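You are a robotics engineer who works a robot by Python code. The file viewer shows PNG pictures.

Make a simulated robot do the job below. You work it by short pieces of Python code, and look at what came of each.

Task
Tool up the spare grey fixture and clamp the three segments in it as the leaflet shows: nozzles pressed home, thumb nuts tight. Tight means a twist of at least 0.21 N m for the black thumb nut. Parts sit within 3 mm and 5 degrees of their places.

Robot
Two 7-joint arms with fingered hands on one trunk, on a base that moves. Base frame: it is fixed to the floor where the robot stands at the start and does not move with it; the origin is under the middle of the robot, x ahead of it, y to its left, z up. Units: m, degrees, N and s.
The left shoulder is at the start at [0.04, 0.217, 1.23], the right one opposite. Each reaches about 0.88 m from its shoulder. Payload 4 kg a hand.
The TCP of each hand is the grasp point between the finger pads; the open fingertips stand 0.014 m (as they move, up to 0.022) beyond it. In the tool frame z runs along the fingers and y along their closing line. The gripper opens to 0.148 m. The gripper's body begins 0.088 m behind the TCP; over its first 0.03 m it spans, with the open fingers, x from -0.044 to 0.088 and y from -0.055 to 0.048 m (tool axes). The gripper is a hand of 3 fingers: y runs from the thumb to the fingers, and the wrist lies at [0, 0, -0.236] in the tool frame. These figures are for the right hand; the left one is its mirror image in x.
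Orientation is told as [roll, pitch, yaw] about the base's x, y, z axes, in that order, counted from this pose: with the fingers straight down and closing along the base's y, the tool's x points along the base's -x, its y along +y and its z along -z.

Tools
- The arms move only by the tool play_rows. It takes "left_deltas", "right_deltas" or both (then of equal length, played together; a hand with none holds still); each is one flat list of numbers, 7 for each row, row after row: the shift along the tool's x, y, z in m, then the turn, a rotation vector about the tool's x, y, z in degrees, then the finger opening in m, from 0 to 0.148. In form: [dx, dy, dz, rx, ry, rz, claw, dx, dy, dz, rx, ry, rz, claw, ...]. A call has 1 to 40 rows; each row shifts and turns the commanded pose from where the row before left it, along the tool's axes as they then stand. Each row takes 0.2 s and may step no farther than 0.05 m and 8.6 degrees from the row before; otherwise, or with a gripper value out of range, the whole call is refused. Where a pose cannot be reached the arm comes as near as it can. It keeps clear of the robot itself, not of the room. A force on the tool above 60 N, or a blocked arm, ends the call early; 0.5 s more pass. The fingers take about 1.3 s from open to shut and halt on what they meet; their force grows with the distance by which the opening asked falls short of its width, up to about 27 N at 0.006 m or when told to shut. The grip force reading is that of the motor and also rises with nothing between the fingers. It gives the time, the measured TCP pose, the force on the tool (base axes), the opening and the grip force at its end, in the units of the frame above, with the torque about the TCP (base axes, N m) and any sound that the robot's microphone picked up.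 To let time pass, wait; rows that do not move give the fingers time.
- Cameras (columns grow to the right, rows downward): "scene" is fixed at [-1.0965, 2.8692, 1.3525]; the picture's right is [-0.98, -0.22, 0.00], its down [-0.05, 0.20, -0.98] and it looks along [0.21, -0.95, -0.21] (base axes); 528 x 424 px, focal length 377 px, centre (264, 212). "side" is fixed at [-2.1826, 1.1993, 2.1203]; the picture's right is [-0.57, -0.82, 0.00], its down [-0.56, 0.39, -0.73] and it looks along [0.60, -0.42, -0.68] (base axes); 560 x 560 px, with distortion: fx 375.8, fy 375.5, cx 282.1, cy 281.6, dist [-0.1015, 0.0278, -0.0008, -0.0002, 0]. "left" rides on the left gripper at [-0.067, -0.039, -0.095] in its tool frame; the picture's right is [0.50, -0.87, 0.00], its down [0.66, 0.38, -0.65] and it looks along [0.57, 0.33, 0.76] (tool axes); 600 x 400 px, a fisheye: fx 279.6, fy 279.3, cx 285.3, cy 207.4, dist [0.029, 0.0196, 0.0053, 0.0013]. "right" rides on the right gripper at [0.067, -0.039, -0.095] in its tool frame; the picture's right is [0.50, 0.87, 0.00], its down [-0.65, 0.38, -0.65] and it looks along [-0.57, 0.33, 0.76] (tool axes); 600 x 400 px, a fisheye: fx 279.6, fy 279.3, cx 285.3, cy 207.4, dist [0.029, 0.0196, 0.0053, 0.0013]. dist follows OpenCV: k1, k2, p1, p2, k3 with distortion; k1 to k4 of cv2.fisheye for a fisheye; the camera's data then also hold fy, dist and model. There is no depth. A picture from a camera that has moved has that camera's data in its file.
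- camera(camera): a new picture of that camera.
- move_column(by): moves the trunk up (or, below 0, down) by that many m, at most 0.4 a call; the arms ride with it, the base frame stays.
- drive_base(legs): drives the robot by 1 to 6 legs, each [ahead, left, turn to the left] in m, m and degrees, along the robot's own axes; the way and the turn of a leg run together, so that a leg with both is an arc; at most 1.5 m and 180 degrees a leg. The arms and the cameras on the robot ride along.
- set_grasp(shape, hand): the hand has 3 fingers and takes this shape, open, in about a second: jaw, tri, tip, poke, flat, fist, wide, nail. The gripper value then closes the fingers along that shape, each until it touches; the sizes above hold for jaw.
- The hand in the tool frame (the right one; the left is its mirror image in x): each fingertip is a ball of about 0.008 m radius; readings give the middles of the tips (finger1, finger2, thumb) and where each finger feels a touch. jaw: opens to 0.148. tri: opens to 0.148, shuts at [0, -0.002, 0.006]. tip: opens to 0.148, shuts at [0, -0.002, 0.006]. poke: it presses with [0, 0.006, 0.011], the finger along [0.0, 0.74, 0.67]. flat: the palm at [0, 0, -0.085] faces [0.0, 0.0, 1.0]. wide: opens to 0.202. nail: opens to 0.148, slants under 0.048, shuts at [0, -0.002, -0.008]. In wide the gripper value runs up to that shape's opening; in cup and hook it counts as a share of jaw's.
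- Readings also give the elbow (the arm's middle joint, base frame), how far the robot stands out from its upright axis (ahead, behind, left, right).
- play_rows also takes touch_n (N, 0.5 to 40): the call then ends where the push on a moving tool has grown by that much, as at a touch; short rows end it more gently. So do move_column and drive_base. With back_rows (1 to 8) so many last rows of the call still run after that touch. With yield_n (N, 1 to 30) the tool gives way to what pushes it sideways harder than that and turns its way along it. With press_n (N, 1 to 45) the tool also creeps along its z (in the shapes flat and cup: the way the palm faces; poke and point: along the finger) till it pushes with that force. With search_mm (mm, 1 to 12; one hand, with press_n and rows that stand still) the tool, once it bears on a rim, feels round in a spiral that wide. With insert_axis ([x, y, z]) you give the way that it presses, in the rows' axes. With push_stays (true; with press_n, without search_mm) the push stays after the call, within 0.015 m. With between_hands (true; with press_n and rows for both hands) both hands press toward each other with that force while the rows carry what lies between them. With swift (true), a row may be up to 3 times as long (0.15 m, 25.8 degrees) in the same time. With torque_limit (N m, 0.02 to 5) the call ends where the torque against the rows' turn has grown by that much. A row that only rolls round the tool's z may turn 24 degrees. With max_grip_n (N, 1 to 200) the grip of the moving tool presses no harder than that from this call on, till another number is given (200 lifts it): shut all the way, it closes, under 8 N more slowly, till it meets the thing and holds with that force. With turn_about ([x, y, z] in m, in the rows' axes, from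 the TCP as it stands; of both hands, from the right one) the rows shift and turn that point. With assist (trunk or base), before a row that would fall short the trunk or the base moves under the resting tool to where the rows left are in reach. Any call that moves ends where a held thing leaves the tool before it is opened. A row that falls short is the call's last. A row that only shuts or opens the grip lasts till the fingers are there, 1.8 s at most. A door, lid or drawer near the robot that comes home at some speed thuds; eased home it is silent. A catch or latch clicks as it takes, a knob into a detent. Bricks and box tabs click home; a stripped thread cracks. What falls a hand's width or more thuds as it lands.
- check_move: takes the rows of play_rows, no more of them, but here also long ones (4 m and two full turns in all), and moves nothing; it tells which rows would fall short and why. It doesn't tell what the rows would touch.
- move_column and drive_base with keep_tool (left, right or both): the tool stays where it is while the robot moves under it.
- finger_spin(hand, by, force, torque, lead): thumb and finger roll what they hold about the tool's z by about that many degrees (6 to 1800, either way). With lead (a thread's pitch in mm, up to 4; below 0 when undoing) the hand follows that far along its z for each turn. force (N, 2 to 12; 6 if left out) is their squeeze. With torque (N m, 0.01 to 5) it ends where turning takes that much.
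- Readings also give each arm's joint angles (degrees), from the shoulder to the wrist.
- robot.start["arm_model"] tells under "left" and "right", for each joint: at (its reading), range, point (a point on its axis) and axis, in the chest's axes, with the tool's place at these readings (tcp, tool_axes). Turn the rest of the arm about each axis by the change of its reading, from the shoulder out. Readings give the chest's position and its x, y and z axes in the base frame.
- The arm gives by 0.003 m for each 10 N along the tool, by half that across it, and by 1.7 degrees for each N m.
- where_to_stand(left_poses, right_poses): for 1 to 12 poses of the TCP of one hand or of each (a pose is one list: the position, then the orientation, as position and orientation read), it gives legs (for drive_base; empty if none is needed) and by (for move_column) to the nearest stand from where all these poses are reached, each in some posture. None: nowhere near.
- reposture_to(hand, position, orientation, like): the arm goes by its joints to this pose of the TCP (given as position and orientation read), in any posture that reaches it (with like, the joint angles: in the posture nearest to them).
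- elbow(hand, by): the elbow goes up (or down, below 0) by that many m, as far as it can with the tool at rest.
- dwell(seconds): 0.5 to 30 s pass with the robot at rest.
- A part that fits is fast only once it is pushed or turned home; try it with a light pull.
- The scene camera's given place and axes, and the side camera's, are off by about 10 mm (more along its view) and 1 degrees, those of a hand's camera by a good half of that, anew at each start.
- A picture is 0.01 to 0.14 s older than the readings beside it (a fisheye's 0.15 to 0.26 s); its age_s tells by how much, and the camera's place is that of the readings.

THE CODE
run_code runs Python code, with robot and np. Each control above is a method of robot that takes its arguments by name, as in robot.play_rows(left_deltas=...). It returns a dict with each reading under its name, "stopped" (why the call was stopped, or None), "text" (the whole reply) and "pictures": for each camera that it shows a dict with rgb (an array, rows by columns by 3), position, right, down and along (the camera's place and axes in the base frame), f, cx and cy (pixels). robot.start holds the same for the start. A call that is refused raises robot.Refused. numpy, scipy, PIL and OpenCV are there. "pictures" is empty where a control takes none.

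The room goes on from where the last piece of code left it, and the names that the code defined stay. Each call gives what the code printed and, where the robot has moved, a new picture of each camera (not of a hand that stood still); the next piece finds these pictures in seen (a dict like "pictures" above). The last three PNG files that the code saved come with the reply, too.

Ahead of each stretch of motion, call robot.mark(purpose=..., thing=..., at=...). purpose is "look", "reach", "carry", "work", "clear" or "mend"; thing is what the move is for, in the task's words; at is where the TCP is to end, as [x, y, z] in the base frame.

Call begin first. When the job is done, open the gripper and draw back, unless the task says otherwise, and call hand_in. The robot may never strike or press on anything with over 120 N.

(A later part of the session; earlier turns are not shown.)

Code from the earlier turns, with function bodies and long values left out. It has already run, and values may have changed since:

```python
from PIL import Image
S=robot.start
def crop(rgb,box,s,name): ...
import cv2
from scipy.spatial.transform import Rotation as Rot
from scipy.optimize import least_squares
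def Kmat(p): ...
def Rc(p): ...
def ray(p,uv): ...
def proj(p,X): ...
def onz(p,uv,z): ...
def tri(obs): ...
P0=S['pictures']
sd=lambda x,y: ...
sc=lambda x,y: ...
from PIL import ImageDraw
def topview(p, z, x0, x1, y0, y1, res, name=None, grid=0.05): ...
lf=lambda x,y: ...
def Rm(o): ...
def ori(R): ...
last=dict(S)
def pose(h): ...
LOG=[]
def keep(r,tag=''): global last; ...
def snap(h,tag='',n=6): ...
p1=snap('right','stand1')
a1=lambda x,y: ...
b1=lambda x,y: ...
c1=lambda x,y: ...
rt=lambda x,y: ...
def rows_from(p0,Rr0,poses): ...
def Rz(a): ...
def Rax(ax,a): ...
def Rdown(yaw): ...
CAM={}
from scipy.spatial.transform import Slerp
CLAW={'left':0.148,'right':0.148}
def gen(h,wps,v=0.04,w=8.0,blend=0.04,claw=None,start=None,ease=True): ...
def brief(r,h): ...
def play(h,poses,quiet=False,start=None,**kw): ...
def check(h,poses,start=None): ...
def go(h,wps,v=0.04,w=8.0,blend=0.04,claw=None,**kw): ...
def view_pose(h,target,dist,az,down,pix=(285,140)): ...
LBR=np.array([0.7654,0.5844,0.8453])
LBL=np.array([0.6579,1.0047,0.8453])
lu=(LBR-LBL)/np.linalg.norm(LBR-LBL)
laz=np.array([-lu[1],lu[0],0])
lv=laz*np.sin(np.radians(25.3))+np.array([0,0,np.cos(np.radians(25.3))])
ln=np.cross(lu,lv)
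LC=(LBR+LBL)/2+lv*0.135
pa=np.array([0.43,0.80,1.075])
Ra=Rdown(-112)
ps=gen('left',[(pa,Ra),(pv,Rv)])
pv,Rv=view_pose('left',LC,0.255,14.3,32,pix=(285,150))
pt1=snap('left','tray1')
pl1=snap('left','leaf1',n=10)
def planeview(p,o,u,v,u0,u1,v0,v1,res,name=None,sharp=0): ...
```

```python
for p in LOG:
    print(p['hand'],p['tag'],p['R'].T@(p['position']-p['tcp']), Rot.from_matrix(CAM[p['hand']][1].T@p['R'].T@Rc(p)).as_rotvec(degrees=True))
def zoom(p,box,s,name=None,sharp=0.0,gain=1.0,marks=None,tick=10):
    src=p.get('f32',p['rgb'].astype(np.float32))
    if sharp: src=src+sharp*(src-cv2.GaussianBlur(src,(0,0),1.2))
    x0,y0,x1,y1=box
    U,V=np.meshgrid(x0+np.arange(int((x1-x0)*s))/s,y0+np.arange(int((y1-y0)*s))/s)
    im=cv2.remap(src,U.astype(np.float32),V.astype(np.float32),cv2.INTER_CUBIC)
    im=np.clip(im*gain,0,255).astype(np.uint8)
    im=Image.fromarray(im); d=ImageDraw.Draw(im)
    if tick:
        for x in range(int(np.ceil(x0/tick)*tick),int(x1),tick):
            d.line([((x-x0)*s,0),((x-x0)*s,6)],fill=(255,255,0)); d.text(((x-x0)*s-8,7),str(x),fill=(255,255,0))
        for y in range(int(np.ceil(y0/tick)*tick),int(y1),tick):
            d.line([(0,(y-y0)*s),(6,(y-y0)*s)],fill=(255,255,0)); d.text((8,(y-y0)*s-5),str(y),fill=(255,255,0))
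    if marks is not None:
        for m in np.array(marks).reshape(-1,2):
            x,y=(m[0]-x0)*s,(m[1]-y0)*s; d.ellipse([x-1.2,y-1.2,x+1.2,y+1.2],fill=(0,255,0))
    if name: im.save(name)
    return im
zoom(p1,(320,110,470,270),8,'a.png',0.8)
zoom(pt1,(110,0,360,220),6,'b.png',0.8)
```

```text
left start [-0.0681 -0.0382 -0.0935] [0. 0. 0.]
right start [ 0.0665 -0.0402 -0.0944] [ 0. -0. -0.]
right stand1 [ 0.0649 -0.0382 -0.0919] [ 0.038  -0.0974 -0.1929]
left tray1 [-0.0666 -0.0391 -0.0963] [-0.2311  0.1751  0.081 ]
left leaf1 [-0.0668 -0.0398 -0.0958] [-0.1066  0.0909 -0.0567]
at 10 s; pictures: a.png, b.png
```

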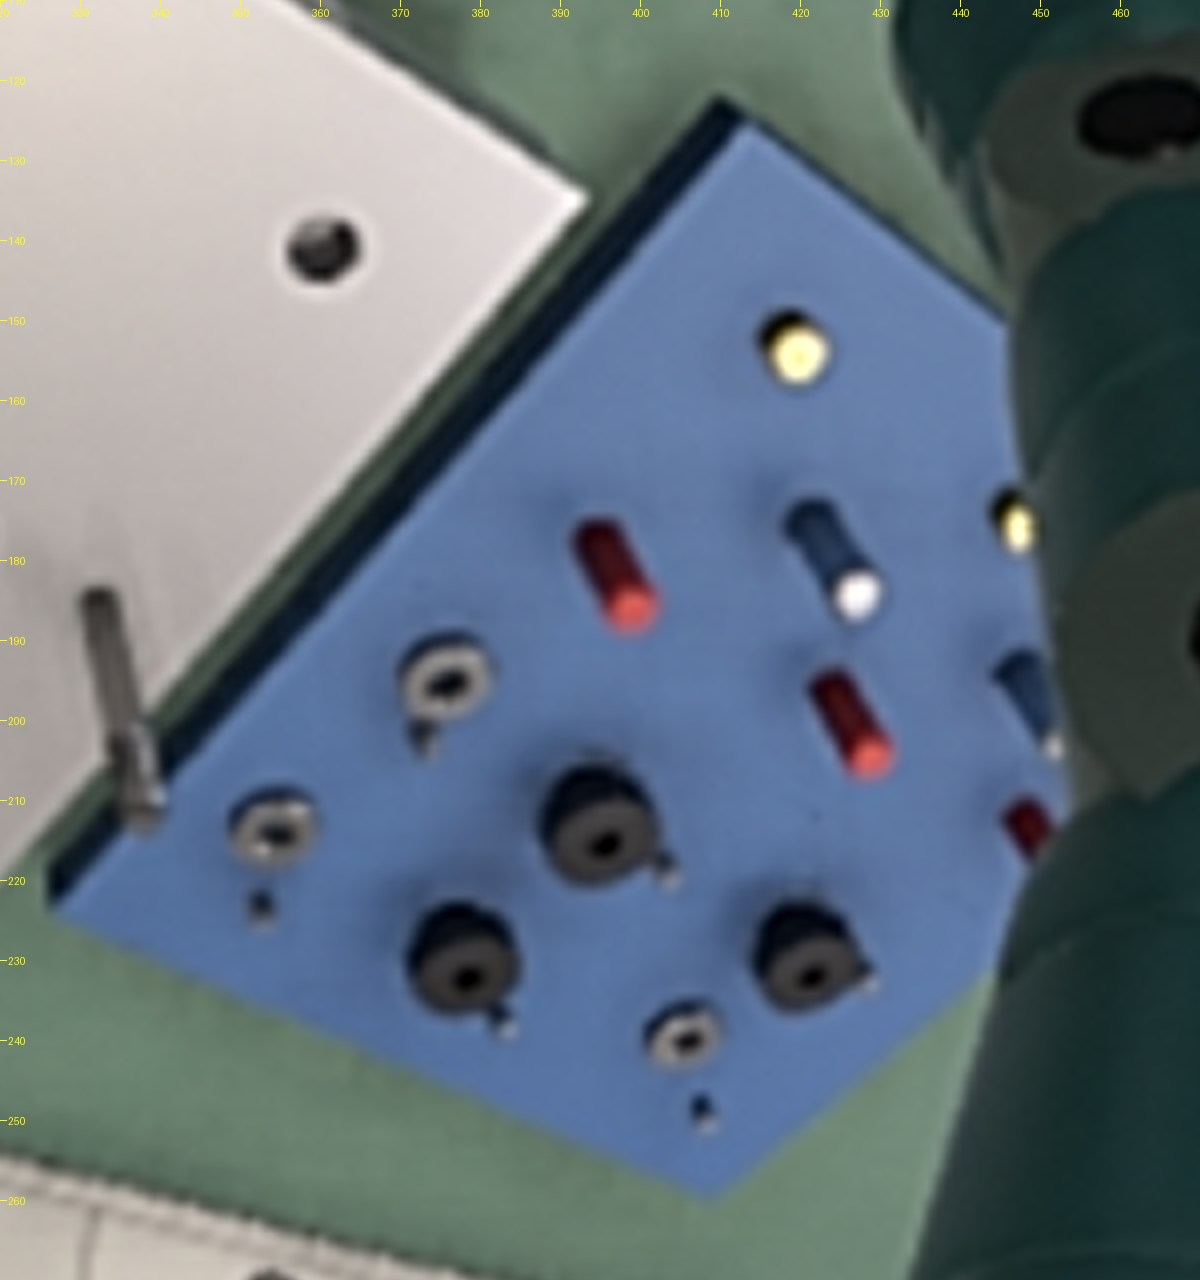

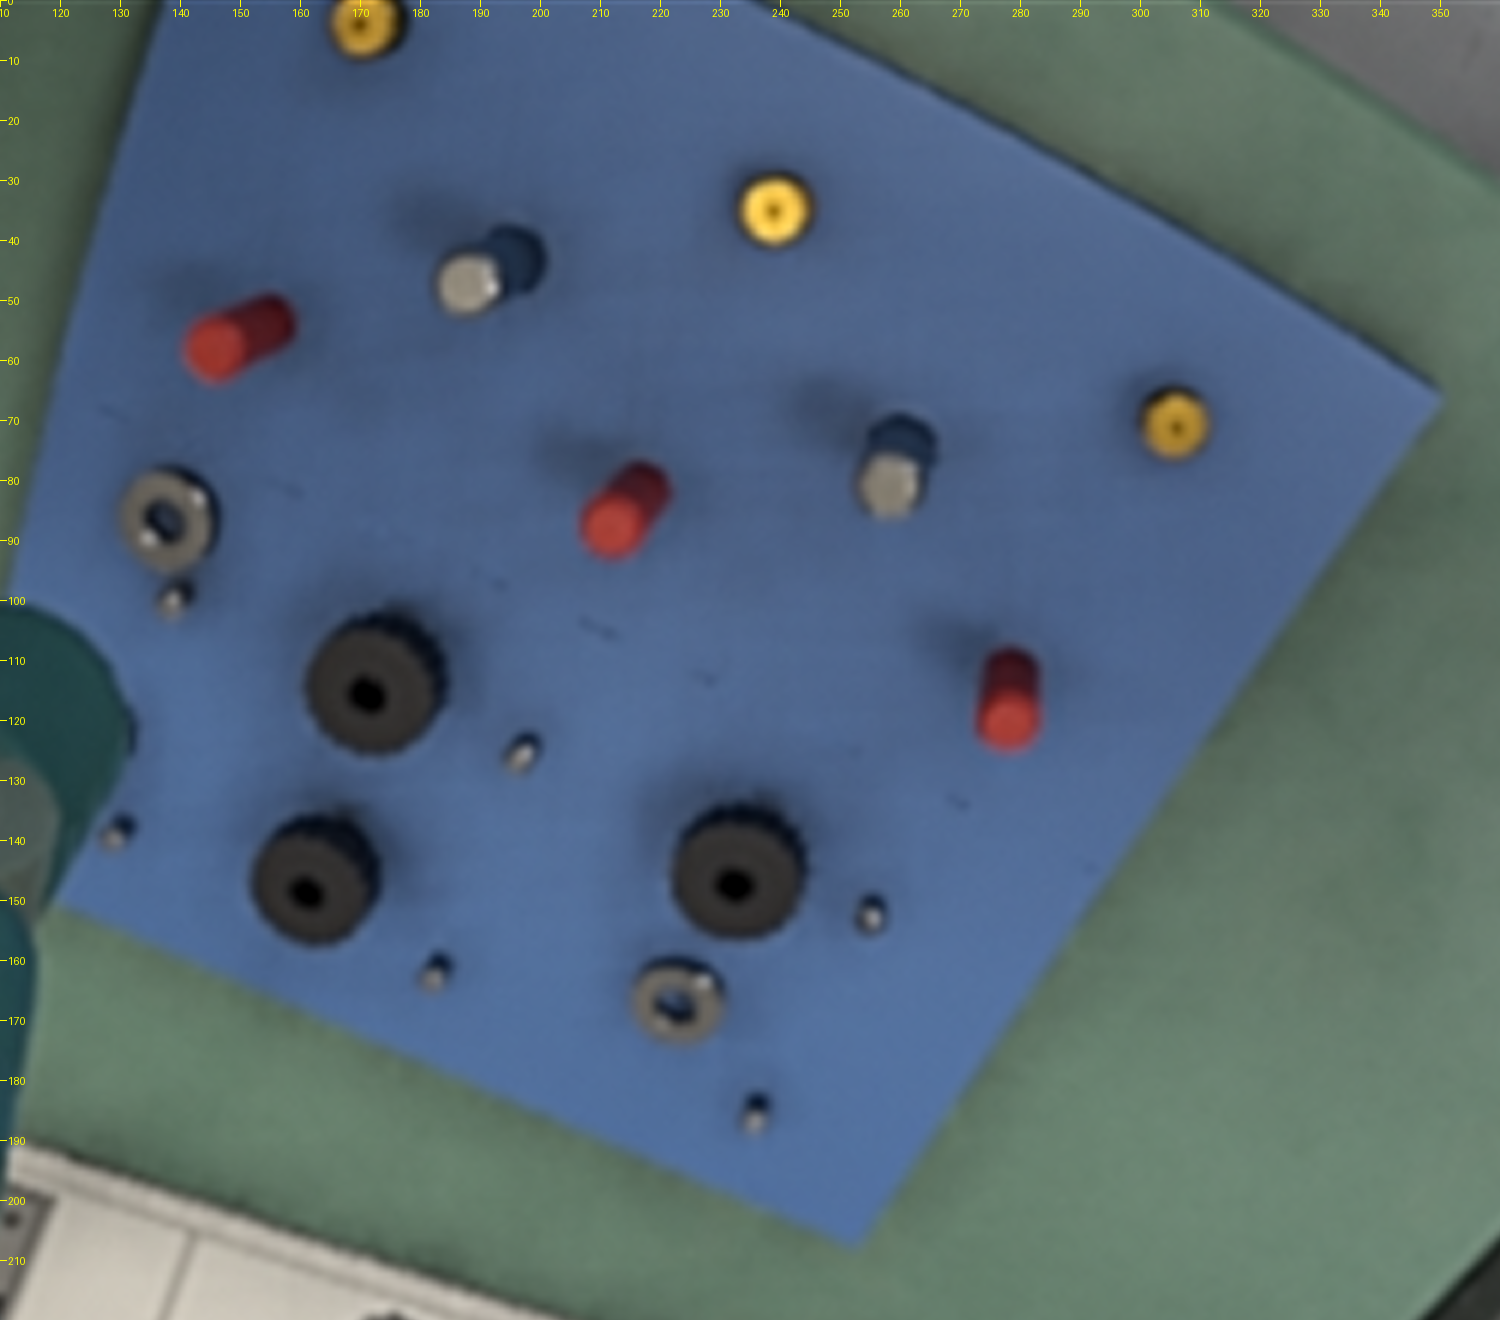

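```python
for i in range(3):
    r=robot.camera(camera='left'); p=r['pictures']['left']; print(p['position'],p['along'],p['right'])
print(r.keys()); print(r['text'])
print(pl1['position'],pl1['along'], seen['left']['position'] if 'left' in seen else None)
print(pv,ori(Rv))
```

```text
[0.5562 0.7573 1.104 ] [ 0.9106  0.2292 -0.344 ] [-0.2425  0.9702  0.0045]
[0.5562 0.7573 1.104 ] [ 0.9106  0.2292 -0.344 ] [-0.2425  0.9702  0.0045]
[0.5562 0.7573 1.104 ] [ 0.9106  0.2292 -0.344 ] [-0.2425  0.9702  0.0045]
dict_keys(['stopped', 'text', 'taken', 'pictures'])
taken
[0.5562 0.7573 1.104 ] [ 0.9106  0.2292 -0.344 ] [0.5562 0.7573 1.104 ]
[0.6678 0.7848 1.0587] [  15.4245   24.9557 -132.1832]
at 10 s; pictures: none, as the robot has not moved
```

```python
def nomR(h):
    s=1 if h=='right' else -1
    a=np.radians(40.8)
    az=np.array([-s*np.cos(np.pi/6),0.5,0]); along=az*np.sin(a)+np.array([0,0,np.cos(a)])
    right=np.array([0.5,s*np.cos(np.pi/6),0]); return np.array([right,np.cross(along,right),along]).T
NOM={h:(np.array([0.067 if h=='right' else -0.067,-0.039,-0.095]),nomR(h)) for h in('left','right')}
def campose_tcp(p):
    c,Rn=NOM[p['hand']]; R=Rc(p)@Rn.T; U,_,Vt=np.linalg.svd(R); R=U@Vt
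    return p['position']-R@c,R
for p in LOG:
    t,R=campose_tcp(p); print(p['hand'],p['tag'],(t-p['tcp'])*1000,Rot.from_matrix(R@p['R'].T).as_rotvec(degrees=True))
V={p['hand'][0]+'_'+p['tag']:p for p in LOG}
OBS={}  # (view,point)->uv
def add(view,o,s,d,sig=0.4):
    for k,(x,y) in d.items(): OBS[(view,k)]=(np.array([o[0]+x/s,o[1]+y/s]),sig)
add('r_stand1',(320,110),8,dict(br1=(799,354),dw1=(856,595),rd1=(632,608),rd2=(870,756),wa1=(447,685),wa2=(274,834),wa3=(685,1041),nu1=(604,844),nu2=(468,978),nu3=(811,976),tFL=(711,1205),tFR=(48,907),tNR=(745,119)))
add('l_tray1',(110,0),6,dict(br1=(360,24),br2=(774,210),br3=(1176,427),dw1=(468,284),dw2=(889,486),rd1=(214,349),rd2=(612,527),rd3=(1008,721),wa1=(165,521),wa3=(677,1005),nu1=(367,694),nu2=(307,893),nu3=(735,885),tNL=(1445,397),tFL=(856,1248)))
add('l_start',(-.5,-.5),5,dict(tNL=(316,304),br3=(290,143),rd3=(108,22),TNL=(278,660)),0.6)
add('r_start',(99.5,49.5),3,dict(tNL=(1298,588),br3=(1263,606),TNL=(1378,580),LBR=(838,748),pFR=(735,712),hB2=(795,695),hS2=(872,686),hS3=(963,598),st2=(853,771),sA=(414,487),sB=(374,606),sC=(266,584)),0.6)
add('r_stand1',(159.5,29.5),4.5,dict(LBR=(470,943),pFR=(91,696),hB2=(209,666),hS2=(381,664),hS3=(535,403),st2=(278,824),hB1=(904,502),hS1=(701,662),st1=(803,820),st3=(525,387),pNR=(363,74),pNL=(1053,472),pFL=(655,930)),0.5)
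add('r_stand1',(-.5,-.5),4,dict(sA=(237,264),sB=(225,521),sC=(96,480)),0.5)
HE={'left':np.zeros(6),'right':np.zeros(6)}
PT={}; VC={}
def view_tcp(p):
    t,R=campose_tcp(p)
    return t,R
def mkcam(p,he=None,dv=None):
    """camera with calibrated mount (and the view's own correction)"""
    h=p['hand']; he=HE[h] if he is None else he
    if dv is None: dv=VC.get(h[0]+'_'+p['tag'],np.zeros(6))
    t,R=view_tcp(p); t=t+dv[:3]; R=Rot.from_rotvec(dv[3:]).as_matrix()@R
    c,Rn=NOM[h]; Rw=R@Rot.from_rotvec(he[3:]).as_matrix()@Rn
    q=dict(p); q.update(position=t+R@(c+he[:3]),right=Rw[:,0],down=Rw[:,1],along=Rw[:,2],T=t,RT=R); return q
def BA(extra=None,sv=0.0005,sr=0.1,verbose=True):
    cnt={}
    for (v,k) in OBS: cnt.setdefault(k,[]).append(v)
    ks=[k for k in cnt if len(cnt[k])>1]; vs=sorted({v for (v,k) in OBS if k in ks})
    for k in ks:
        if k not in PT: PT[k]=tri([(mkcam(V[v]),OBS[(v,k)][0]) for v in cnt[k]])[0]
    x0=np.r_[HE['left'],HE['right'],np.concatenate([VC.get(v,np.zeros(6)) for v in vs]),np.concatenate([PT[k] for k in ks])]
    ki={k:i for i,k in enumerate(ks)}
    per={v:[k for k in ks if (v,k) in OBS] for v in vs}
    uv={v:np.array([OBS[(v,k)][0] for k in per[v]]) for v in vs}; sg={v:np.array([OBS[(v,k)][1] for k in per[v]])[:,None] for v in vs}
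    def unpack(x):
        return {'left':x[:6],'right':x[6:12]},{v:x[12+6*i:18+6*i] for i,v in enumerate(vs)},x[12+6*len(vs):].reshape(-1,3)
    def f(x):
        he,dv,X=unpack(x); out=[]
        for v in vs:
            c=mkcam(V[v],he[V[v]['hand']],dv[v])
            out.append(((proj(c,X[[ki[k] for k in per[v]]])-uv[v])/sg[v]).ravel())
        for v in vs: out+= [dv[v][:3]/sv,dv[v][3:]/np.radians(sr)]
        for h in he: out+= [he[h][:3]/0.004,he[h][3:]/np.radians(0.5)]
        if extra: out.append(np.array(extra({k:X[ki[k]] for k in ks},he)))
        return np.concatenate(out)
    s=least_squares(f,x0,x_scale=1e-3,loss='soft_l1',f_scale=2.0)
    he,dv,X=unpack(s.x); HE.update(he); VC.update(dv)
    for k in ks: PT[k]=X[ki[k]]
    cov=np.linalg.inv(s.jac.T@s.jac); sd_=np.sqrt(np.diag(cov))
    if verbose:
        for i,h in enumerate(('left','right')): print(h,'mm',HE[h][:3]*1000,'+-',sd_[6*i:6*i+3]*1000,'deg',np.degrees(HE[h][3:]),'+-',np.degrees(sd_[6*i+3:6*i+6]))
        for v in vs:
            e=np.linalg.norm(proj(mkcam(V[v]),np.array([PT[k] for k in per[v]]))-uv[v],axis=1)
            print(v,len(e),'rms %.2f'%np.sqrt((e**2).mean()),'worst',per[v][e.argmax()],'%.1f'%e.max(),np.round(dv[v][:3]*1000,1),np.round(np.degrees(dv[v][3:]),2))
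    global PSD; PSD={k:sd_[12+6*len(vs)+3*ki[k]:][:3] for k in ks}
BA()
for k in sorted(PT): print(k,PT[k],np.round(PSD[k]*1000,1))
```

```text
left start [ 1.3299  0.9157 -1.6851] [ 0.0401 -0.1525 -0.0129]
right start [ 0.66   -1.1035 -0.4706] [ 0.0341 -0.0779  0.0049]
right stand1 [ 2.1408  0.9824 -3.0548] [-0.1364 -0.1652  0.0874]
left tray1 [0.1239 0.6706 1.4784] [ 0.1323 -0.0471  0.0403]
left leaf1 [-0.7598  0.6564  0.5513] [-0.1106 -0.0222  0.0396]
left mm [-0.0014 -5.3714  0.284 ] +- [2.8341 2.4218 3.2338] deg [-0.1186 -0.1607 -0.0208] +- [0.3486 0.3161 0.3252]
right mm [ 0.0946 -0.13   -0.2803] +- [2.5198 3.8111 3.2358] deg [-0.067   0.2134 -0.1614] +- [0.2276 0.3759 0.2221]
l_start 4 rms 0.46 worst tNL 0.6 [ 0.  -0.   0.1] [ 0.   -0.01 -0.  ]
l_tray1 13 rms 0.14 worst tNL 0.3 [-0.   0.  -0.1] [ 0.01 -0.01  0.  ]
r_stand1 19 rms 0.14 worst tFL 0.3 [ 0.1 -0.  -0. ] [ 0.01 -0.01 -0.03]
r_start 12 rms 0.31 worst LBR 0.7 [-0.1  0.   0. ] [-0.    0.02  0.03]
LBR [0.7607 0.5846 0.8455] [4.7 5.6 6.1]
TNL [0.3079 0.9781 0.8463] [2.4 8.7 7.7]
br1 [0.4287 0.6548 0.8677] [1.3 1.6 4.8]
br3 [0.4058 0.8148 0.8616] [1.6 2.4 5. ]
dw1 [0.4526 0.6994 0.8857] [1.6 1.6 4.7]
hB2 [0.6477 0.4065 0.9102] [2.5 4.2 4.2]
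hS2 [0.6124 0.4505 0.9114] [2.3 4.2 4.3]
hS3 [0.5129 0.4356 0.912 ] [1.7 4.  4. ]
nu1 [0.5353 0.7194 0.8773] [2.3 1.8 4.8]
nu2 [0.5839 0.7278 0.8774] [2.8 1.9 4.8]
nu3 [0.5278 0.8019 0.8775] [2.5 2.4 5. ]
pFR [0.682  0.379  0.9118] [2.6 4.2 4.2]
rd1 [0.488  0.6639 0.8835] [1.8 1.6 4.6]
rd2 [0.4761 0.7433 0.8839] [1.9 1.9 4.8]
rd3 [0.4653 0.8232 0.8802] [2.3 2.7 5.4]
sA [0.6455 0.1111 0.8581] [3.  4.2 4.2]
sB [0.7647 0.1314 0.8573] [3.6 4.4 4.6]
sC [0.7862 0.0558 0.856 ] [4.  4.5 4.9]
st2 [0.6407 0.4408 0.9687] [2.6 4.2 4.1]
tFL [0.606  0.8826 0.86  ] [3.5 3.4 5.5]
tNL [0.3697 0.8504 0.8546] [1.6 2.9 5.2]
wa1 [0.5334 0.6637 0.8642] [2.2 1.7 4.8]
wa3 [0.5687 0.8097 0.8642] [2.9 2.5 5.1]
at 10 s; pictures: none, as the robot has not moved
```

```python
CMD={'left':(campose_tcp(pl1)[0],campose_tcp(pl1)[1]),'right':campose_tcp(p1)}
def pose(h): return CMD[h]
def play(h,poses,quiet=False,**kw):
    p0,Rr0=CMD[h]
    rows=rows_from(p0,Rr0,poses); r=None
    for i in range(0,len(rows),280):
        r=keep(robot.play_rows(**{h+'_deltas':rows[i:i+280]},**kw))
        if r['stopped']: break
    CLAW[h]=poses[-1][2]; CMD[h]=(poses[-1][0],poses[-1][1])
    if r['stopped'] or 'press_n' in kw or 'yield_n' in kw:
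        CMD[h]=(np.array(r[h+'_position']),Rm(r[h+'_orientation']))
    if not quiet: brief(r,h)
    return r
def play2(pl,pr,**kw):
    n=max(len(pl),len(pr)); pl=pl+[pl[-1]]*(n-len(pl)); pr=pr+[pr[-1]]*(n-len(pr))
    a=rows_from(*CMD['left'],pl); b=rows_from(*CMD['right'],pr)
    for i in range(0,len(a),280):
        r=keep(robot.play_rows(left_deltas=a[i:i+280],right_deltas=b[i:i+280],**kw))
        if r['stopped']: break
    for h,ps in(('left',pl),('right',pr)):
        CLAW[h]=ps[-1][2]; CMD[h]=(ps[-1][0],ps[-1][1])
        if r['stopped']: CMD[h]=(np.array(r[h+'_position']),Rm(r[h+'_orientation']))
        brief(r,h)
    return r
def look(h,tag,n=6):
    p=snap(h,tag,n); V[h[0]+'_'+tag]=p; t,R=campose_tcp(p); p['cmd']=CMD[h]
    print(' look',tag,'cam-cmd mm',np.round((t-CMD[h][0])*1000,2),'deg',np.round(Rot.from_matrix(R@CMD[h][1].T).as_rotvec(degrees=True),2),'| read-cmd',np.round((p['tcp']-CMD[h][0])*1000,2),np.round(Rot.from_matrix(p['R']@CMD[h][1].T).as_rotvec(degrees=True),2))
    return p
def mark(purpose,thing,at): robot.mark(purpose=purpose,thing=thing,at=[float(round(x,4)) for x in at])
pl=gen('left',[((0.50,0.70,1.04),Rdown(-110)),((0.429,0.655,0.99),Rdown(-100))],blend=0.08)
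pr=gen('right',[((0.65,-0.01,1.08),Rdown(20))])
check('left',pl); check('right',pr)
mark('reach','brass button',pl[-1][0])
play2(pl,pr)
r=keep(robot.set_grasp(shape='nail',hand='left')); brief(r,'left'); print(r['left_fingertips'])
pa1=look('left','b1a'); pr2=look('right','park')
```

```text
left hand would fall short: row 4, 5, 6, 7, 8, 9 (row 4: the arm would meet the other arm; short by 0.032 m and 7.0 degrees; another posture of the arm reaches the last pose; with assist the robot looks for a place from which the rows are in reach)
left fingertips at the last pose, as now bent (base frame): [[0.459, 0.577, 0.983], [0.483, 0.717, 0.984], [0.349, 0.668, 0.983]]
every row is in reach
right fingertips at the last pose, as now bent (base frame): [[0.566, 0.004, 1.076], [0.699, 0.052, 1.076], [0.675, -0.088, 1.076]]
t=12.9 left pos=[0.4883, 0.6919, 1.0269] ori=[0.1, 0.0, -107.7] F=[-0.3, 1.1, -0.6] T=[0.03, 0.01, 0.01] w=0.1479 g=0.1 | stopped: None | J [72.5, -23.6, 59.0, 111.4, 25.6, 161.8, 0.7] 
   left hand out of reach, approached as far as the arm can: row 7 (row 7: joint 2, 6 at its end (1 is at the shoulder); short by 0.022 m and 2.0 degrees) 
   left joints allow a turn about the tool's z of: [170.0, -170.0] 
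   right joints allow a turn about the tool's z of: [80.0, -290.0]
t=12.9 right pos=[0.5626, 0.1808, 1.1079] ori=[0.0, 0.0, 14.5] F=[-0.1, 0.1, -0.4] T=[0.0, -0.02, -0.01] w=0.1479 g=0.0 | stopped: None | J [110.3, 40.7, -95.8, 111.0, -109.7, 111.6, 116.8] 
   left hand out of reach, approached as far as the arm can: row 7 (row 7: joint 2, 6 at its end (1 is at the shoulder); short by 0.022 m and 2.0 degrees) 
   left joints allow a turn about the tool's z of: [170.0, -170.0] 
   right joints allow a turn about the tool's z of: [80.0, -290.0]
t=13.8 left pos=[0.4883, 0.6919, 1.0269] ori=[0.1, 0.0, -107.7] F=[-0.3, -0.6, 0.5] T=[0.04, 0.01, 0.01] w=0.1479 g=0.1 | stopped: None | J [72.5, -23.6, 59.0, 111.4, 25.6, 161.8, 0.7]
[[-0.0715, 0.0414, 0.0054], [0.0715, 0.0416, 0.0063], [-0.0004, -0.0823, 0.0063]]
 look b1a cam-cmd mm [59.96 36.78 36.95] deg [ 0.05 -0.11 -7.65] | read-cmd [59.3 36.9 36.9] [-0.02 -0.1  -7.7 ]
 look park cam-cmd mm [-86.89 190.07  26.54] deg [ 0.08 -0.07 -5.39] | read-cmd [-87.5 190.8  27.9] [-0.  -0.  -5.5]
at 14 s; pictures: scene, right, left, side
```

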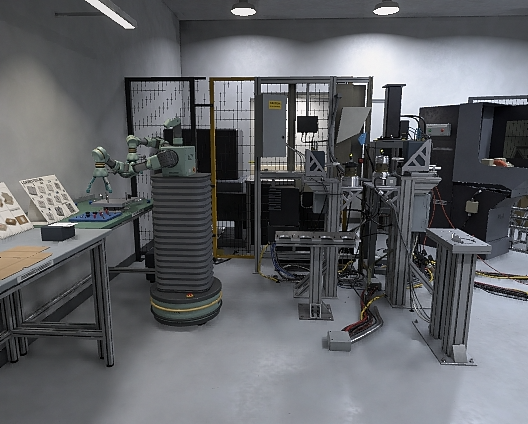

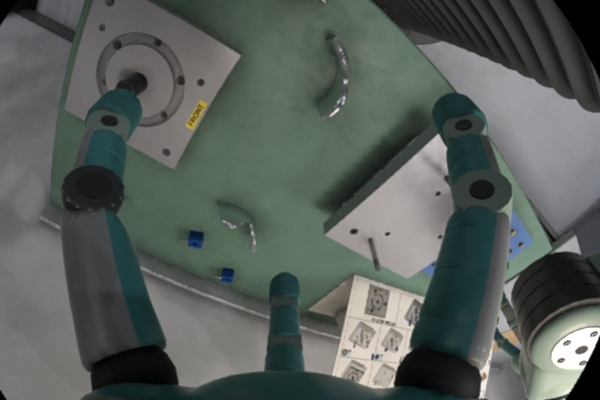

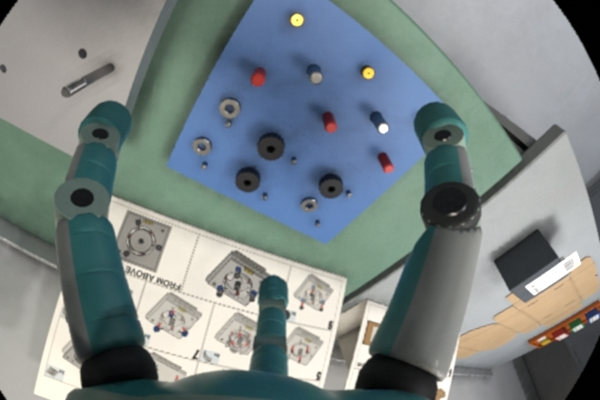

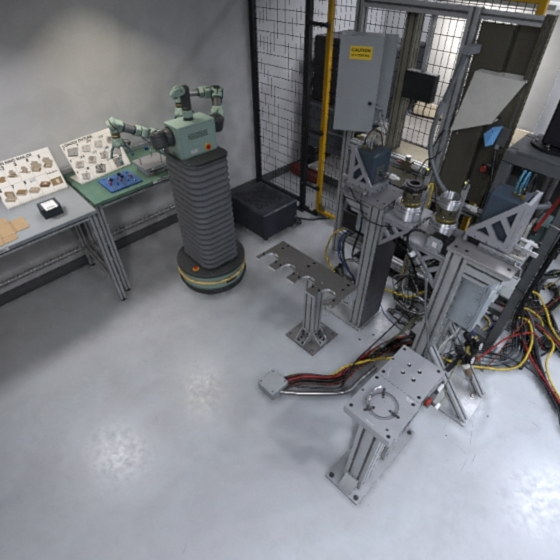

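```python
CMD['left']=campose_tcp(pa1); CMD['right']=campose_tcp(pr2)
AM=S['arm_model']
def chest():
    return np.array(last['chest position']),np.array(last['chest axes']).T
def fk(h,q,ch=None,full=False):
    m=AM[h]; R=np.eye(3); t=np.zeros(3); pts=[]; axs=[]
    for i in range(7):
        a=np.array(m['axis'][i]); p=np.array(m['point'][i])
        pts.append(R@p+t); axs.append(R@a)
        Ri=Rot.from_rotvec(a/np.linalg.norm(a)*np.radians(q[i]-m['at'][i])).as_matrix()
        t=t+R@(p-Ri@p); R=R@Ri
    c,Rc_=chest() if ch is None else ch
    P=c+Rc_@(R@np.array(m['tcp'])+t); Q=Rc_@R@np.array(m['tool_axes']).T
    if full: return P,Q,np.array([c+Rc_@p for p in pts]),np.array([Rc_@a for a in axs])
    return P,Q
for h in('left','right'):
    P,Q,pts,_=fk(h,last[h+'_joint angles'],full=True); print(P,ori(Q),last[h+'_position'],last[h+'_orientation'],pts[3],last[h+'_elbow'])
print(last['chest position'],last['trunk travel left (down, up)'])
def ik(h,P,Q,q0,ch=None,wmid=0.002):
    rg=np.array(AM[h]['range']); mid=rg.mean(1); half=(rg[:,1]-rg[:,0])/2
    def f(q):
        p,R=fk(h,q,ch); return np.r_[(p-P)*1000,Rot.from_matrix(R@Q.T).as_rotvec(degrees=True)*3,wmid*100*((q-mid)/half)**3]
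    s=least_squares(f,np.clip(q0,rg[:,0]+.1,rg[:,1]-.1),bounds=(rg[:,0],rg[:,1]),max_nfev=60)
    return s.x,np.linalg.norm(s.fun[:6])
def sweep(h,P,Q,ch=None,n=12):
    rg=np.array(AM[h]['range']); rng=np.random.default_rng(0); out=[]
    for i in range(n):
        q,e=ik(h,np.array(P),Q,rng.uniform(rg[:,0],rg[:,1]),ch)
        if e<0.5 and not any(np.abs(q-o).max()<8 for o in out): out.append(q)
    for q in out: print('   ',np.round(q),'margin %.0f'%np.min(np.minimum(q-rg[:,0],rg[:,1]-q)),'elbow',np.round(fk(h,q,ch,True)[2][3],2))
    return out
for nm,P in(('br1',(0.429,0.655,0.87)),('hS3',(0.513,0.436,0.93)),('hS2',(0.612,0.45,0.93)),('nu3',(0.53,0.80,0.87))):
    print(nm); sweep('left',P,Rdown(-90),n=10)
```

```text
[0.4852 0.6893 1.0309] [   0.2456    0.1997 -107.7278] [0.4883, 0.6919, 1.0269] [0.1, 0.0, -107.7] [0.4519 0.4413 1.1412] [0.451, 0.4436, 1.1424]
[0.5588 0.1782 1.1106] [ 0.1899 -0.3127 14.5667] [0.5625, 0.1808, 1.1079] [0.0, 0.0, 14.5] [ 0.4707 -0.0877  1.3287] [0.4704, -0.0864, 1.3305]
[0.0994, 0.2994, 1.2293] [-0.4, 0.106]
br1
    [107. -19. 140. 122. -66. -51. -94.] margin 4 elbow [0.46 0.47 1.31]
    [  71.   63.  -91.  122. -135.   94. -156.] margin 16 elbow [0.24 0.85 1.17]
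    [  58.   63.  -75.  122. -142.  104. -163.] margin 9 elbow [0.23 0.85 1.14]
    [ 101.   57. -131.  122. -122.   70. -142.] margin 16 elbow [0.28 0.84 1.25]
    [  37.   56.  -46.  122.  110. -125.   88.] margin 22 elbow [0.21 0.83 1.07]
hS3
    [  90.   26. -102.  111. -123.   94. -131.] margin 33 elbow [0.42 0.69 1.22]
    [ 116.   10. -141.  111.  -86.   47. -119.] margin 6 elbow [0.43 0.61 1.37]
    [  72.   26.  -79.  111.  118. -122.  116.] margin 33 elbow [0.41 0.69 1.13]
hS2
    [  84.   21.  -93.   86. -127.  102. -155.] margin 17 elbow [0.44 0.67 1.19]
    [  93.   20. -106.   86. -112.   89. -149.] margin 23 elbow [0.44 0.66 1.24]
    [ 112.    7. -142.   86.  -70.   55. -148.] margin 5 elbow [0.45 0.59 1.34]
    [  67.   18.  -64.   86.  115. -133.  101.] margin 31 elbow [0.42 0.65 1.1 ]
nu3
    [ 36.  34.  -4.  82. 143. 160. 100.] margin 4 elbow [0.28 0.74 1.  ]
    [ 102.    2.  137.   82. -100.  -54.  -63.] margin 10 elbow [0.46 0.6  1.29]
    [ 88.  -7. 112.  82. -68. -80. -60.] margin 16 elbow [0.47 0.55 1.21]
    [-66. 147.   3.  83. -40.  37. 159.] margin 0 elbow [0.37 0.75 1.33]
    [  47.   53.  -42.   83. -157.  120.  149.] margin 7 elbow [0.25 0.82 1.08]
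    [  37.   41.  -16.   82.  103. -144.   56.] margin 20 elbow [0.26 0.78 1.03]
at 14 s; pictures: none, as the robot has not moved
```

```python
q0=np.array(last['left_joint angles'])
HP=np.array([[x,y,z] for x in(-0.09,0.09) for y in(-0.09,0.055) for z in(0.014,-0.13)])
def simjoint(h,q0,q1,show=False):
    mz=9; ml=9; dev=0
    Pa=fk(h,q0)[0]; Pb=fk(h,q1)[0]
    for s in np.linspace(0,1,21):
        P,Q,pts,_=fk(h,q0+(q1-q0)*s,full=True); X=P+HP@Q.T
        mz=min(mz,X[:,2].min()); 
        rel=X-LBL; inside=(rel@lv<0.33)&(rel@lu>-0.05)&(rel@lu<0.5)
        if inside.any(): ml=min(ml,(rel[inside]@ln).min())
        dev=max(dev,np.linalg.norm(P-(Pa+(Pb-Pa)*s)))
        if show: print('  %.2f'%s,np.round(P,3),np.round(Q[:,2],2),'elbow',np.round(pts[3],2))
    return mz,ml,dev
for P in((0.43,0.66,1.02),(0.42,0.70,1.06)):
  for yaw in(-81,-30,30,110):
    for seed in([90,45,-105,115,-120,95,-60],[90,45,-105,115,60,-95,100],[90,45,-105,115,60,-95,-100]):
        q,e=ik('left',np.array(P),Rdown(yaw),np.array(seed,float))
        if e<0.5: print(P,yaw,np.round(q),'minz %.3f leaf %.3f dev %.3f'%simjoint('left',q0,q))
```

```text
(0.43, 0.66, 1.02) -81 [ 119.   63. -122.  125. -111.   93. -149.] minz 1.006 leaf 0.210 dev 0.468
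(0.43, 0.66, 1.02) -81 [ 101.   66.  -98.  125.  129. -107.   95.] minz 1.006 leaf 0.210 dev 0.707
(0.43, 0.66, 1.02) -30 [ 101.   66.  -99.  125. -120.  107. -103.] minz 1.006 leaf 0.210 dev 0.432
(0.43, 0.66, 1.02) -30 [ 106.   65. -105.  125.  128. -104.  144.] minz 1.006 leaf 0.210 dev 0.717
(0.43, 0.66, 1.02) 30 [ 100.   66.  -97.  125. -120.  108.  -43.] minz 1.006 leaf 0.210 dev 0.430
(0.43, 0.66, 1.02) 30 [  95.   66.  -91.  125.  130. -111. -152.] minz 1.006 leaf 0.210 dev 0.696
(0.43, 0.66, 1.02) 110 [ 100.   66.  -97.  125. -120.  108.   37.] minz 1.006 leaf 0.210 dev 0.430
(0.43, 0.66, 1.02) 110 [ 105.   65. -104.  125.  128. -104.  -76.] minz 1.006 leaf 0.210 dev 0.715
(0.43, 0.66, 1.02) 110 [ 100.   66.  -97.  125.  129. -108.  -74.] minz 1.006 leaf 0.210 dev 0.706
(0.42, 0.7, 1.06) -81 [ 120.   70. -114.  122. -113.  107. -163.] minz 1.016 leaf 0.210 dev 0.450
(0.42, 0.7, 1.06) -81 [ 109.   71. -100.  122.  137. -115.   90.] minz 1.016 leaf 0.210 dev 0.713
(0.42, 0.7, 1.06) -30 [ 108.   71.  -99.  122. -119.  115. -115.] minz 1.016 leaf 0.210 dev 0.426
(0.42, 0.7, 1.06) -30 [ 113.   71. -104.  122.  137. -112.  140.] minz 1.016 leaf 0.210 dev 0.721
(0.42, 0.7, 1.06) 30 [ 106.   71.  -97.  122. -119.  116.  -55.] minz 1.016 leaf 0.210 dev 0.423
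(0.42, 0.7, 1.06) 30 [ 105.   71.  -96.  122.  138. -116. -158.] minz 1.016 leaf 0.210 dev 0.707
(0.42, 0.7, 1.06) 110 [ 106.   71.  -97.  122. -119.  116.   25.] minz 1.016 leaf 0.210 dev 0.423
(0.42, 0.7, 1.06) 110 [ 112.   71. -103.  122.  137. -113.  -80.] minz 1.016 leaf 0.210 dev 0.719
(0.42, 0.7, 1.06) 110 [ 107.   71.  -97.  122.  138. -116.  -78.] minz 1.016 leaf 0.210 dev 0.709
at 14 s; pictures: none, as the robot has not moved
```

```python
q1,e=ik('left',np.array((0.43,0.66,1.02)),Rdown(-60),np.array([100,66,-99,125,-120,107,-133.])); print(q1)
simjoint('left',q0,q1,True)
print()
# self-motion with the tool at rest, j3 stepping down
def ikfix(h,P,Q,q0,j,val,ch=None):
    rg=np.array(AM[h]['range'])
    def f(q):
        p,R=fk(h,q,ch); return np.r_[(p-P)*1000,Rot.from_matrix(R@Q.T).as_rotvec(degrees=True)*3,(q[j]-val)*3]
    s=least_squares(f,np.clip(q0,rg[:,0]+.1,rg[:,1]-.1),bounds=(rg[:,0],rg[:,1]),max_nfev=60); return s.x,np.linalg.norm(s.fun)
for P in((0.49,0.69,1.027),(0.47,0.72,0.93)):
    q=q0.copy(); print(P)
    for j3 in range(60,-121,-20):
        q,e=ikfix('left',np.array(P),Rdown(-107),q,2,j3); print(j3,np.round(q),'%.1f'%e)
```

```text
[ 103.8668   65.5798 -102.1855  125.4958 -118.2386  105.2207 -131.9557]
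  0.00 [0.485 0.689 1.031] [ 0.01  0.   -1.  ] elbow [0.45 0.44 1.14]
  0.05 [0.45  0.731 1.084] [-0.09  0.16 -0.98] elbow [0.46 0.47 1.15]
  0.10 [0.409 0.759 1.14 ] [-0.2   0.29 -0.94] elbow [0.46 0.49 1.16]
  0.15 [0.364 0.77  1.195] [-0.32  0.38 -0.87] elbow [0.47 0.52 1.17]
  0.20 [0.319 0.764 1.246] [-0.44  0.42 -0.79] elbow [0.47 0.54 1.19]
  0.25 [0.278 0.744 1.29 ] [-0.56  0.41 -0.72] elbow [0.47 0.57 1.2 ]
  0.30 [0.242 0.711 1.324] [-0.67  0.36 -0.65] elbow [0.46 0.59 1.21]
  0.35 [0.216 0.669 1.347] [-0.75  0.27 -0.61] elbow [0.46 0.62 1.22]
  0.40 [0.2   0.621 1.359] [-0.8   0.16 -0.58] elbow [0.45 0.64 1.23]
  0.45 [0.196 0.574 1.359] [-0.81  0.04 -0.58] elbow [0.44 0.66 1.24]
  0.50 [0.204 0.529 1.348] [-0.8  -0.08 -0.6 ] elbow [0.43 0.68 1.25]
  0.55 [0.222 0.493 1.329] [-0.75 -0.19 -0.64] elbow [0.42 0.7  1.26]
  0.60 [0.249 0.467 1.301] [-0.67 -0.28 -0.69] elbow [0.4  0.73 1.26]
  0.65 [0.281 0.453 1.269] [-0.58 -0.33 -0.75] elbow [0.39 0.75 1.27]
  0.70 [0.316 0.453 1.233] [-0.47 -0.36 -0.81] elbow [0.37 0.77 1.27]
  0.75 [0.35  0.466 1.195] [-0.36 -0.35 -0.86] elbow [0.35 0.78 1.28]
  0.80 [0.38  0.49  1.158] [-0.26 -0.31 -0.91] elbow [0.33 0.8  1.28]
  0.85 [0.405 0.525 1.121] [-0.17 -0.25 -0.95] elbow [0.31 0.82 1.28]
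  0.90 [0.422 0.566 1.085] [-0.1  -0.18 -0.98] elbow [0.28 0.83 1.28]
  0.95 [0.431 0.613 1.052] [-0.04 -0.09 -1.  ] elbow [0.26 0.85 1.27]
  1.00 [0.43 0.66 1.02] [ 0.  0. -1.] elbow [0.23 0.86 1.27]

(0.49, 0.69, 1.027)
60 [ 73. -23.  60. 110.  26. 162.   2.] 2.4
40 [ 64. -23.  47. 111.  28. 164.   6.] 35.5
20 [ 54. -23.  34. 115.  33. 164.  12.] 70.7
0 [ 45. -23.  21. 120.  35. 164.  19.] 105.5
-20 [ 36. -19.   8. 125.  40. 164.  28.] 141.2
-40 [ 27. -12.  -5. 129.  46. 164.  41.] 177.2
-60 [ 60.  51. -53. 123. 164. 164. 135.] 77.3
-80 [ 70.  51. -69. 126. 164. 164. 144.] 96.3
-100 [ 80.  50. -85. 130. 164. 164. 153.] 118.2
-120 [  89.   48. -100.  135.  164.  164.  164.] 142.5
(0.47, 0.72, 0.93)
60 [ 58. -19.  60. 110.  48. 156.  10.] 0.0
40 [ 48. -18.  46. 112.  46. 164.  12.] 30.8
20 [ 38. -16.  32. 115.  52. 164.  22.] 65.0
0 [ 28. -10.  18. 119.  62. 164.  37.] 98.1
-20 [ 33.  48. -20. 113. 164. 164. 114.] 13.5
-40 [ 42.  50. -35. 112. 164. 164. 120.] 33.6
-60 [ 51.  51. -51. 113. 164. 164. 128.] 59.8
-80 [ 60.  51. -67. 116. 164. 164. 137.] 86.1
-100 [ 70.  50. -83. 121. 164. 164. 147.] 112.6
-120 [  77.   52. -103.  134.  164.  149.  172.] 136.1
at 14 s; pictures: none, as the robot has not moved
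```

```python
Pt=np.array((0.425,0.66,1.02)); q1,e=ik('left',Pt,Rdown(-70),np.array([100,66,-99,125,-120,107,-133.])); print(q1,e)
mark('reach','brass button',Pt)
try:
    r=keep(robot.reposture_to(hand='left',position=[float(x) for x in Pt],orientation=[0,0,-70],like=[float(x) for x in q1])); brief(r,'left')
    CMD['left']=(Pt,Rdown(-70)); print(r['text'])
    pa2=look('left','b1b')
except robot.Refused as e: print('refused',e)
```

```text
[ 105.1306   66.0864 -103.6295  126.4918 -117.7888  104.5355 -141.2867] 0.00014950816200823841
t=26.0 left pos=[0.4259, 0.66, 1.0208] ori=[0.0, 0.0, -69.9] F=[0.5, 0.2, 0.8] T=[-0.02, -0.01, 0.01] w=0.1479 g=0.1 | stopped: None | J [106.7, 65.8, -104.3, 127.3, -117.2, 104.8, -140.3]
time_s: 26.0
left_position: [0.4259, 0.66, 1.0208]
left_orientation: [0.0, 0.0, -69.9]
left_wrist_force: [0.5, 0.2, 0.8]
left_ft_torque: [-0.02, -0.01, 0.01]
left_gripper_width: 0.1479
left_gripper_force: 0.1
left_shape: nail
left_fingertips: [[-0.0715, 0.0414, 0.0054], [0.0715, 0.0416, 0.0063], [-0.0004, -0.0823, 0.0063]]
left_joint angles: [106.7, 65.8, -104.3, 127.3, -117.2, 104.8, -140.3]
left_elbow: [0.2281, 0.8622, 1.2714]
right_position: [0.5633, 0.1816, 1.1087]
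right_orientation: [0.0, 0.0, 14.5]
right_wrist_force: [0.3, 0.4, -0.2]
right_ft_torque: [-0.01, -0.01, -0.02]
right_gripper_width: 0.1479
right_gripper_force: 0.1
right_shape: jaw
right_fingertips: [[0.0712, 0.0407, 0.0063], [-0.0714, 0.0405, 0.0057], [0.0, -0.0818, 0.0064]]
right_joint angles: [110.5, 40.6, -95.6, 110.6, -109.6, 112.0, 116.4]
right_elbow: [0.4685, -0.0845, 1.3267]
trunk travel left (down, up): [-0.4, 0.106]
robot x, y, heading: [0.0946, 0.2994, 8.0]
stands out: [0.526, 0.276, 0.608, 0.496]
chest position: [0.098, 0.3004, 1.2261]
chest axes: [[0.9904, 0.1383, -0.004], [-0.1383, 0.9904, -0.0007], [0.0039, 0.0012, 1.0]]
 look b1b cam-cmd mm [1.15 0.42 0.52] deg [ 0.01 -0.01  0.  ] | read-cmd [0.9 0.  0.8] [0.  0.  0.1]
at 26 s; pictures: scene, left, side
```

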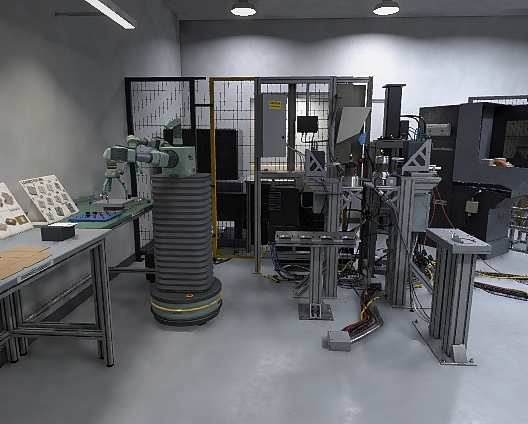

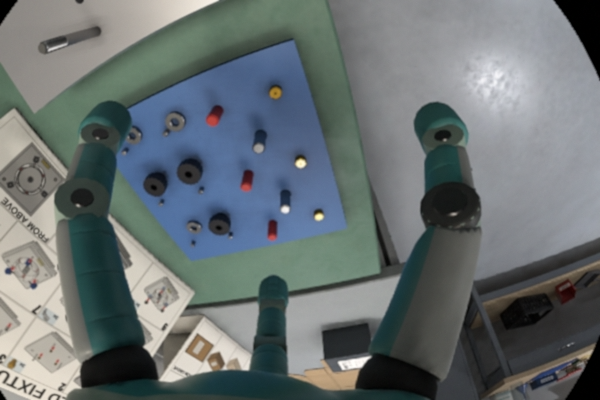

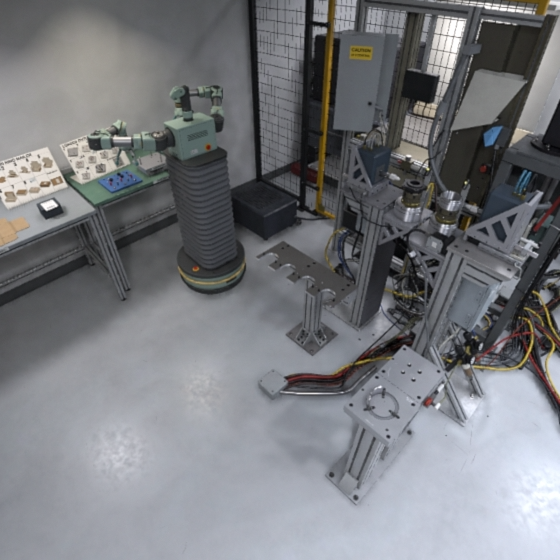

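```python
def showpred(v,box,s,name,keys=None,sharp=0.8,gain=1.0):
    c=mkcam(V[v]); keys=keys or list(PT)
    uv=proj(c,np.array([PT[k] for k in keys]))
    return zoom(V[v],box,s,name,sharp,gain,marks=uv)
showpred('l_b1b',(110,30,360,270),5,'a.png')
showpred('l_b1a',(160,0,420,250),5,'b.png')
showpred('r_park',(60,0,460,300),3.5,'c.png',gain=1.3)
```

```text
at 26 s; pictures: a.png, b.png, c.png
```

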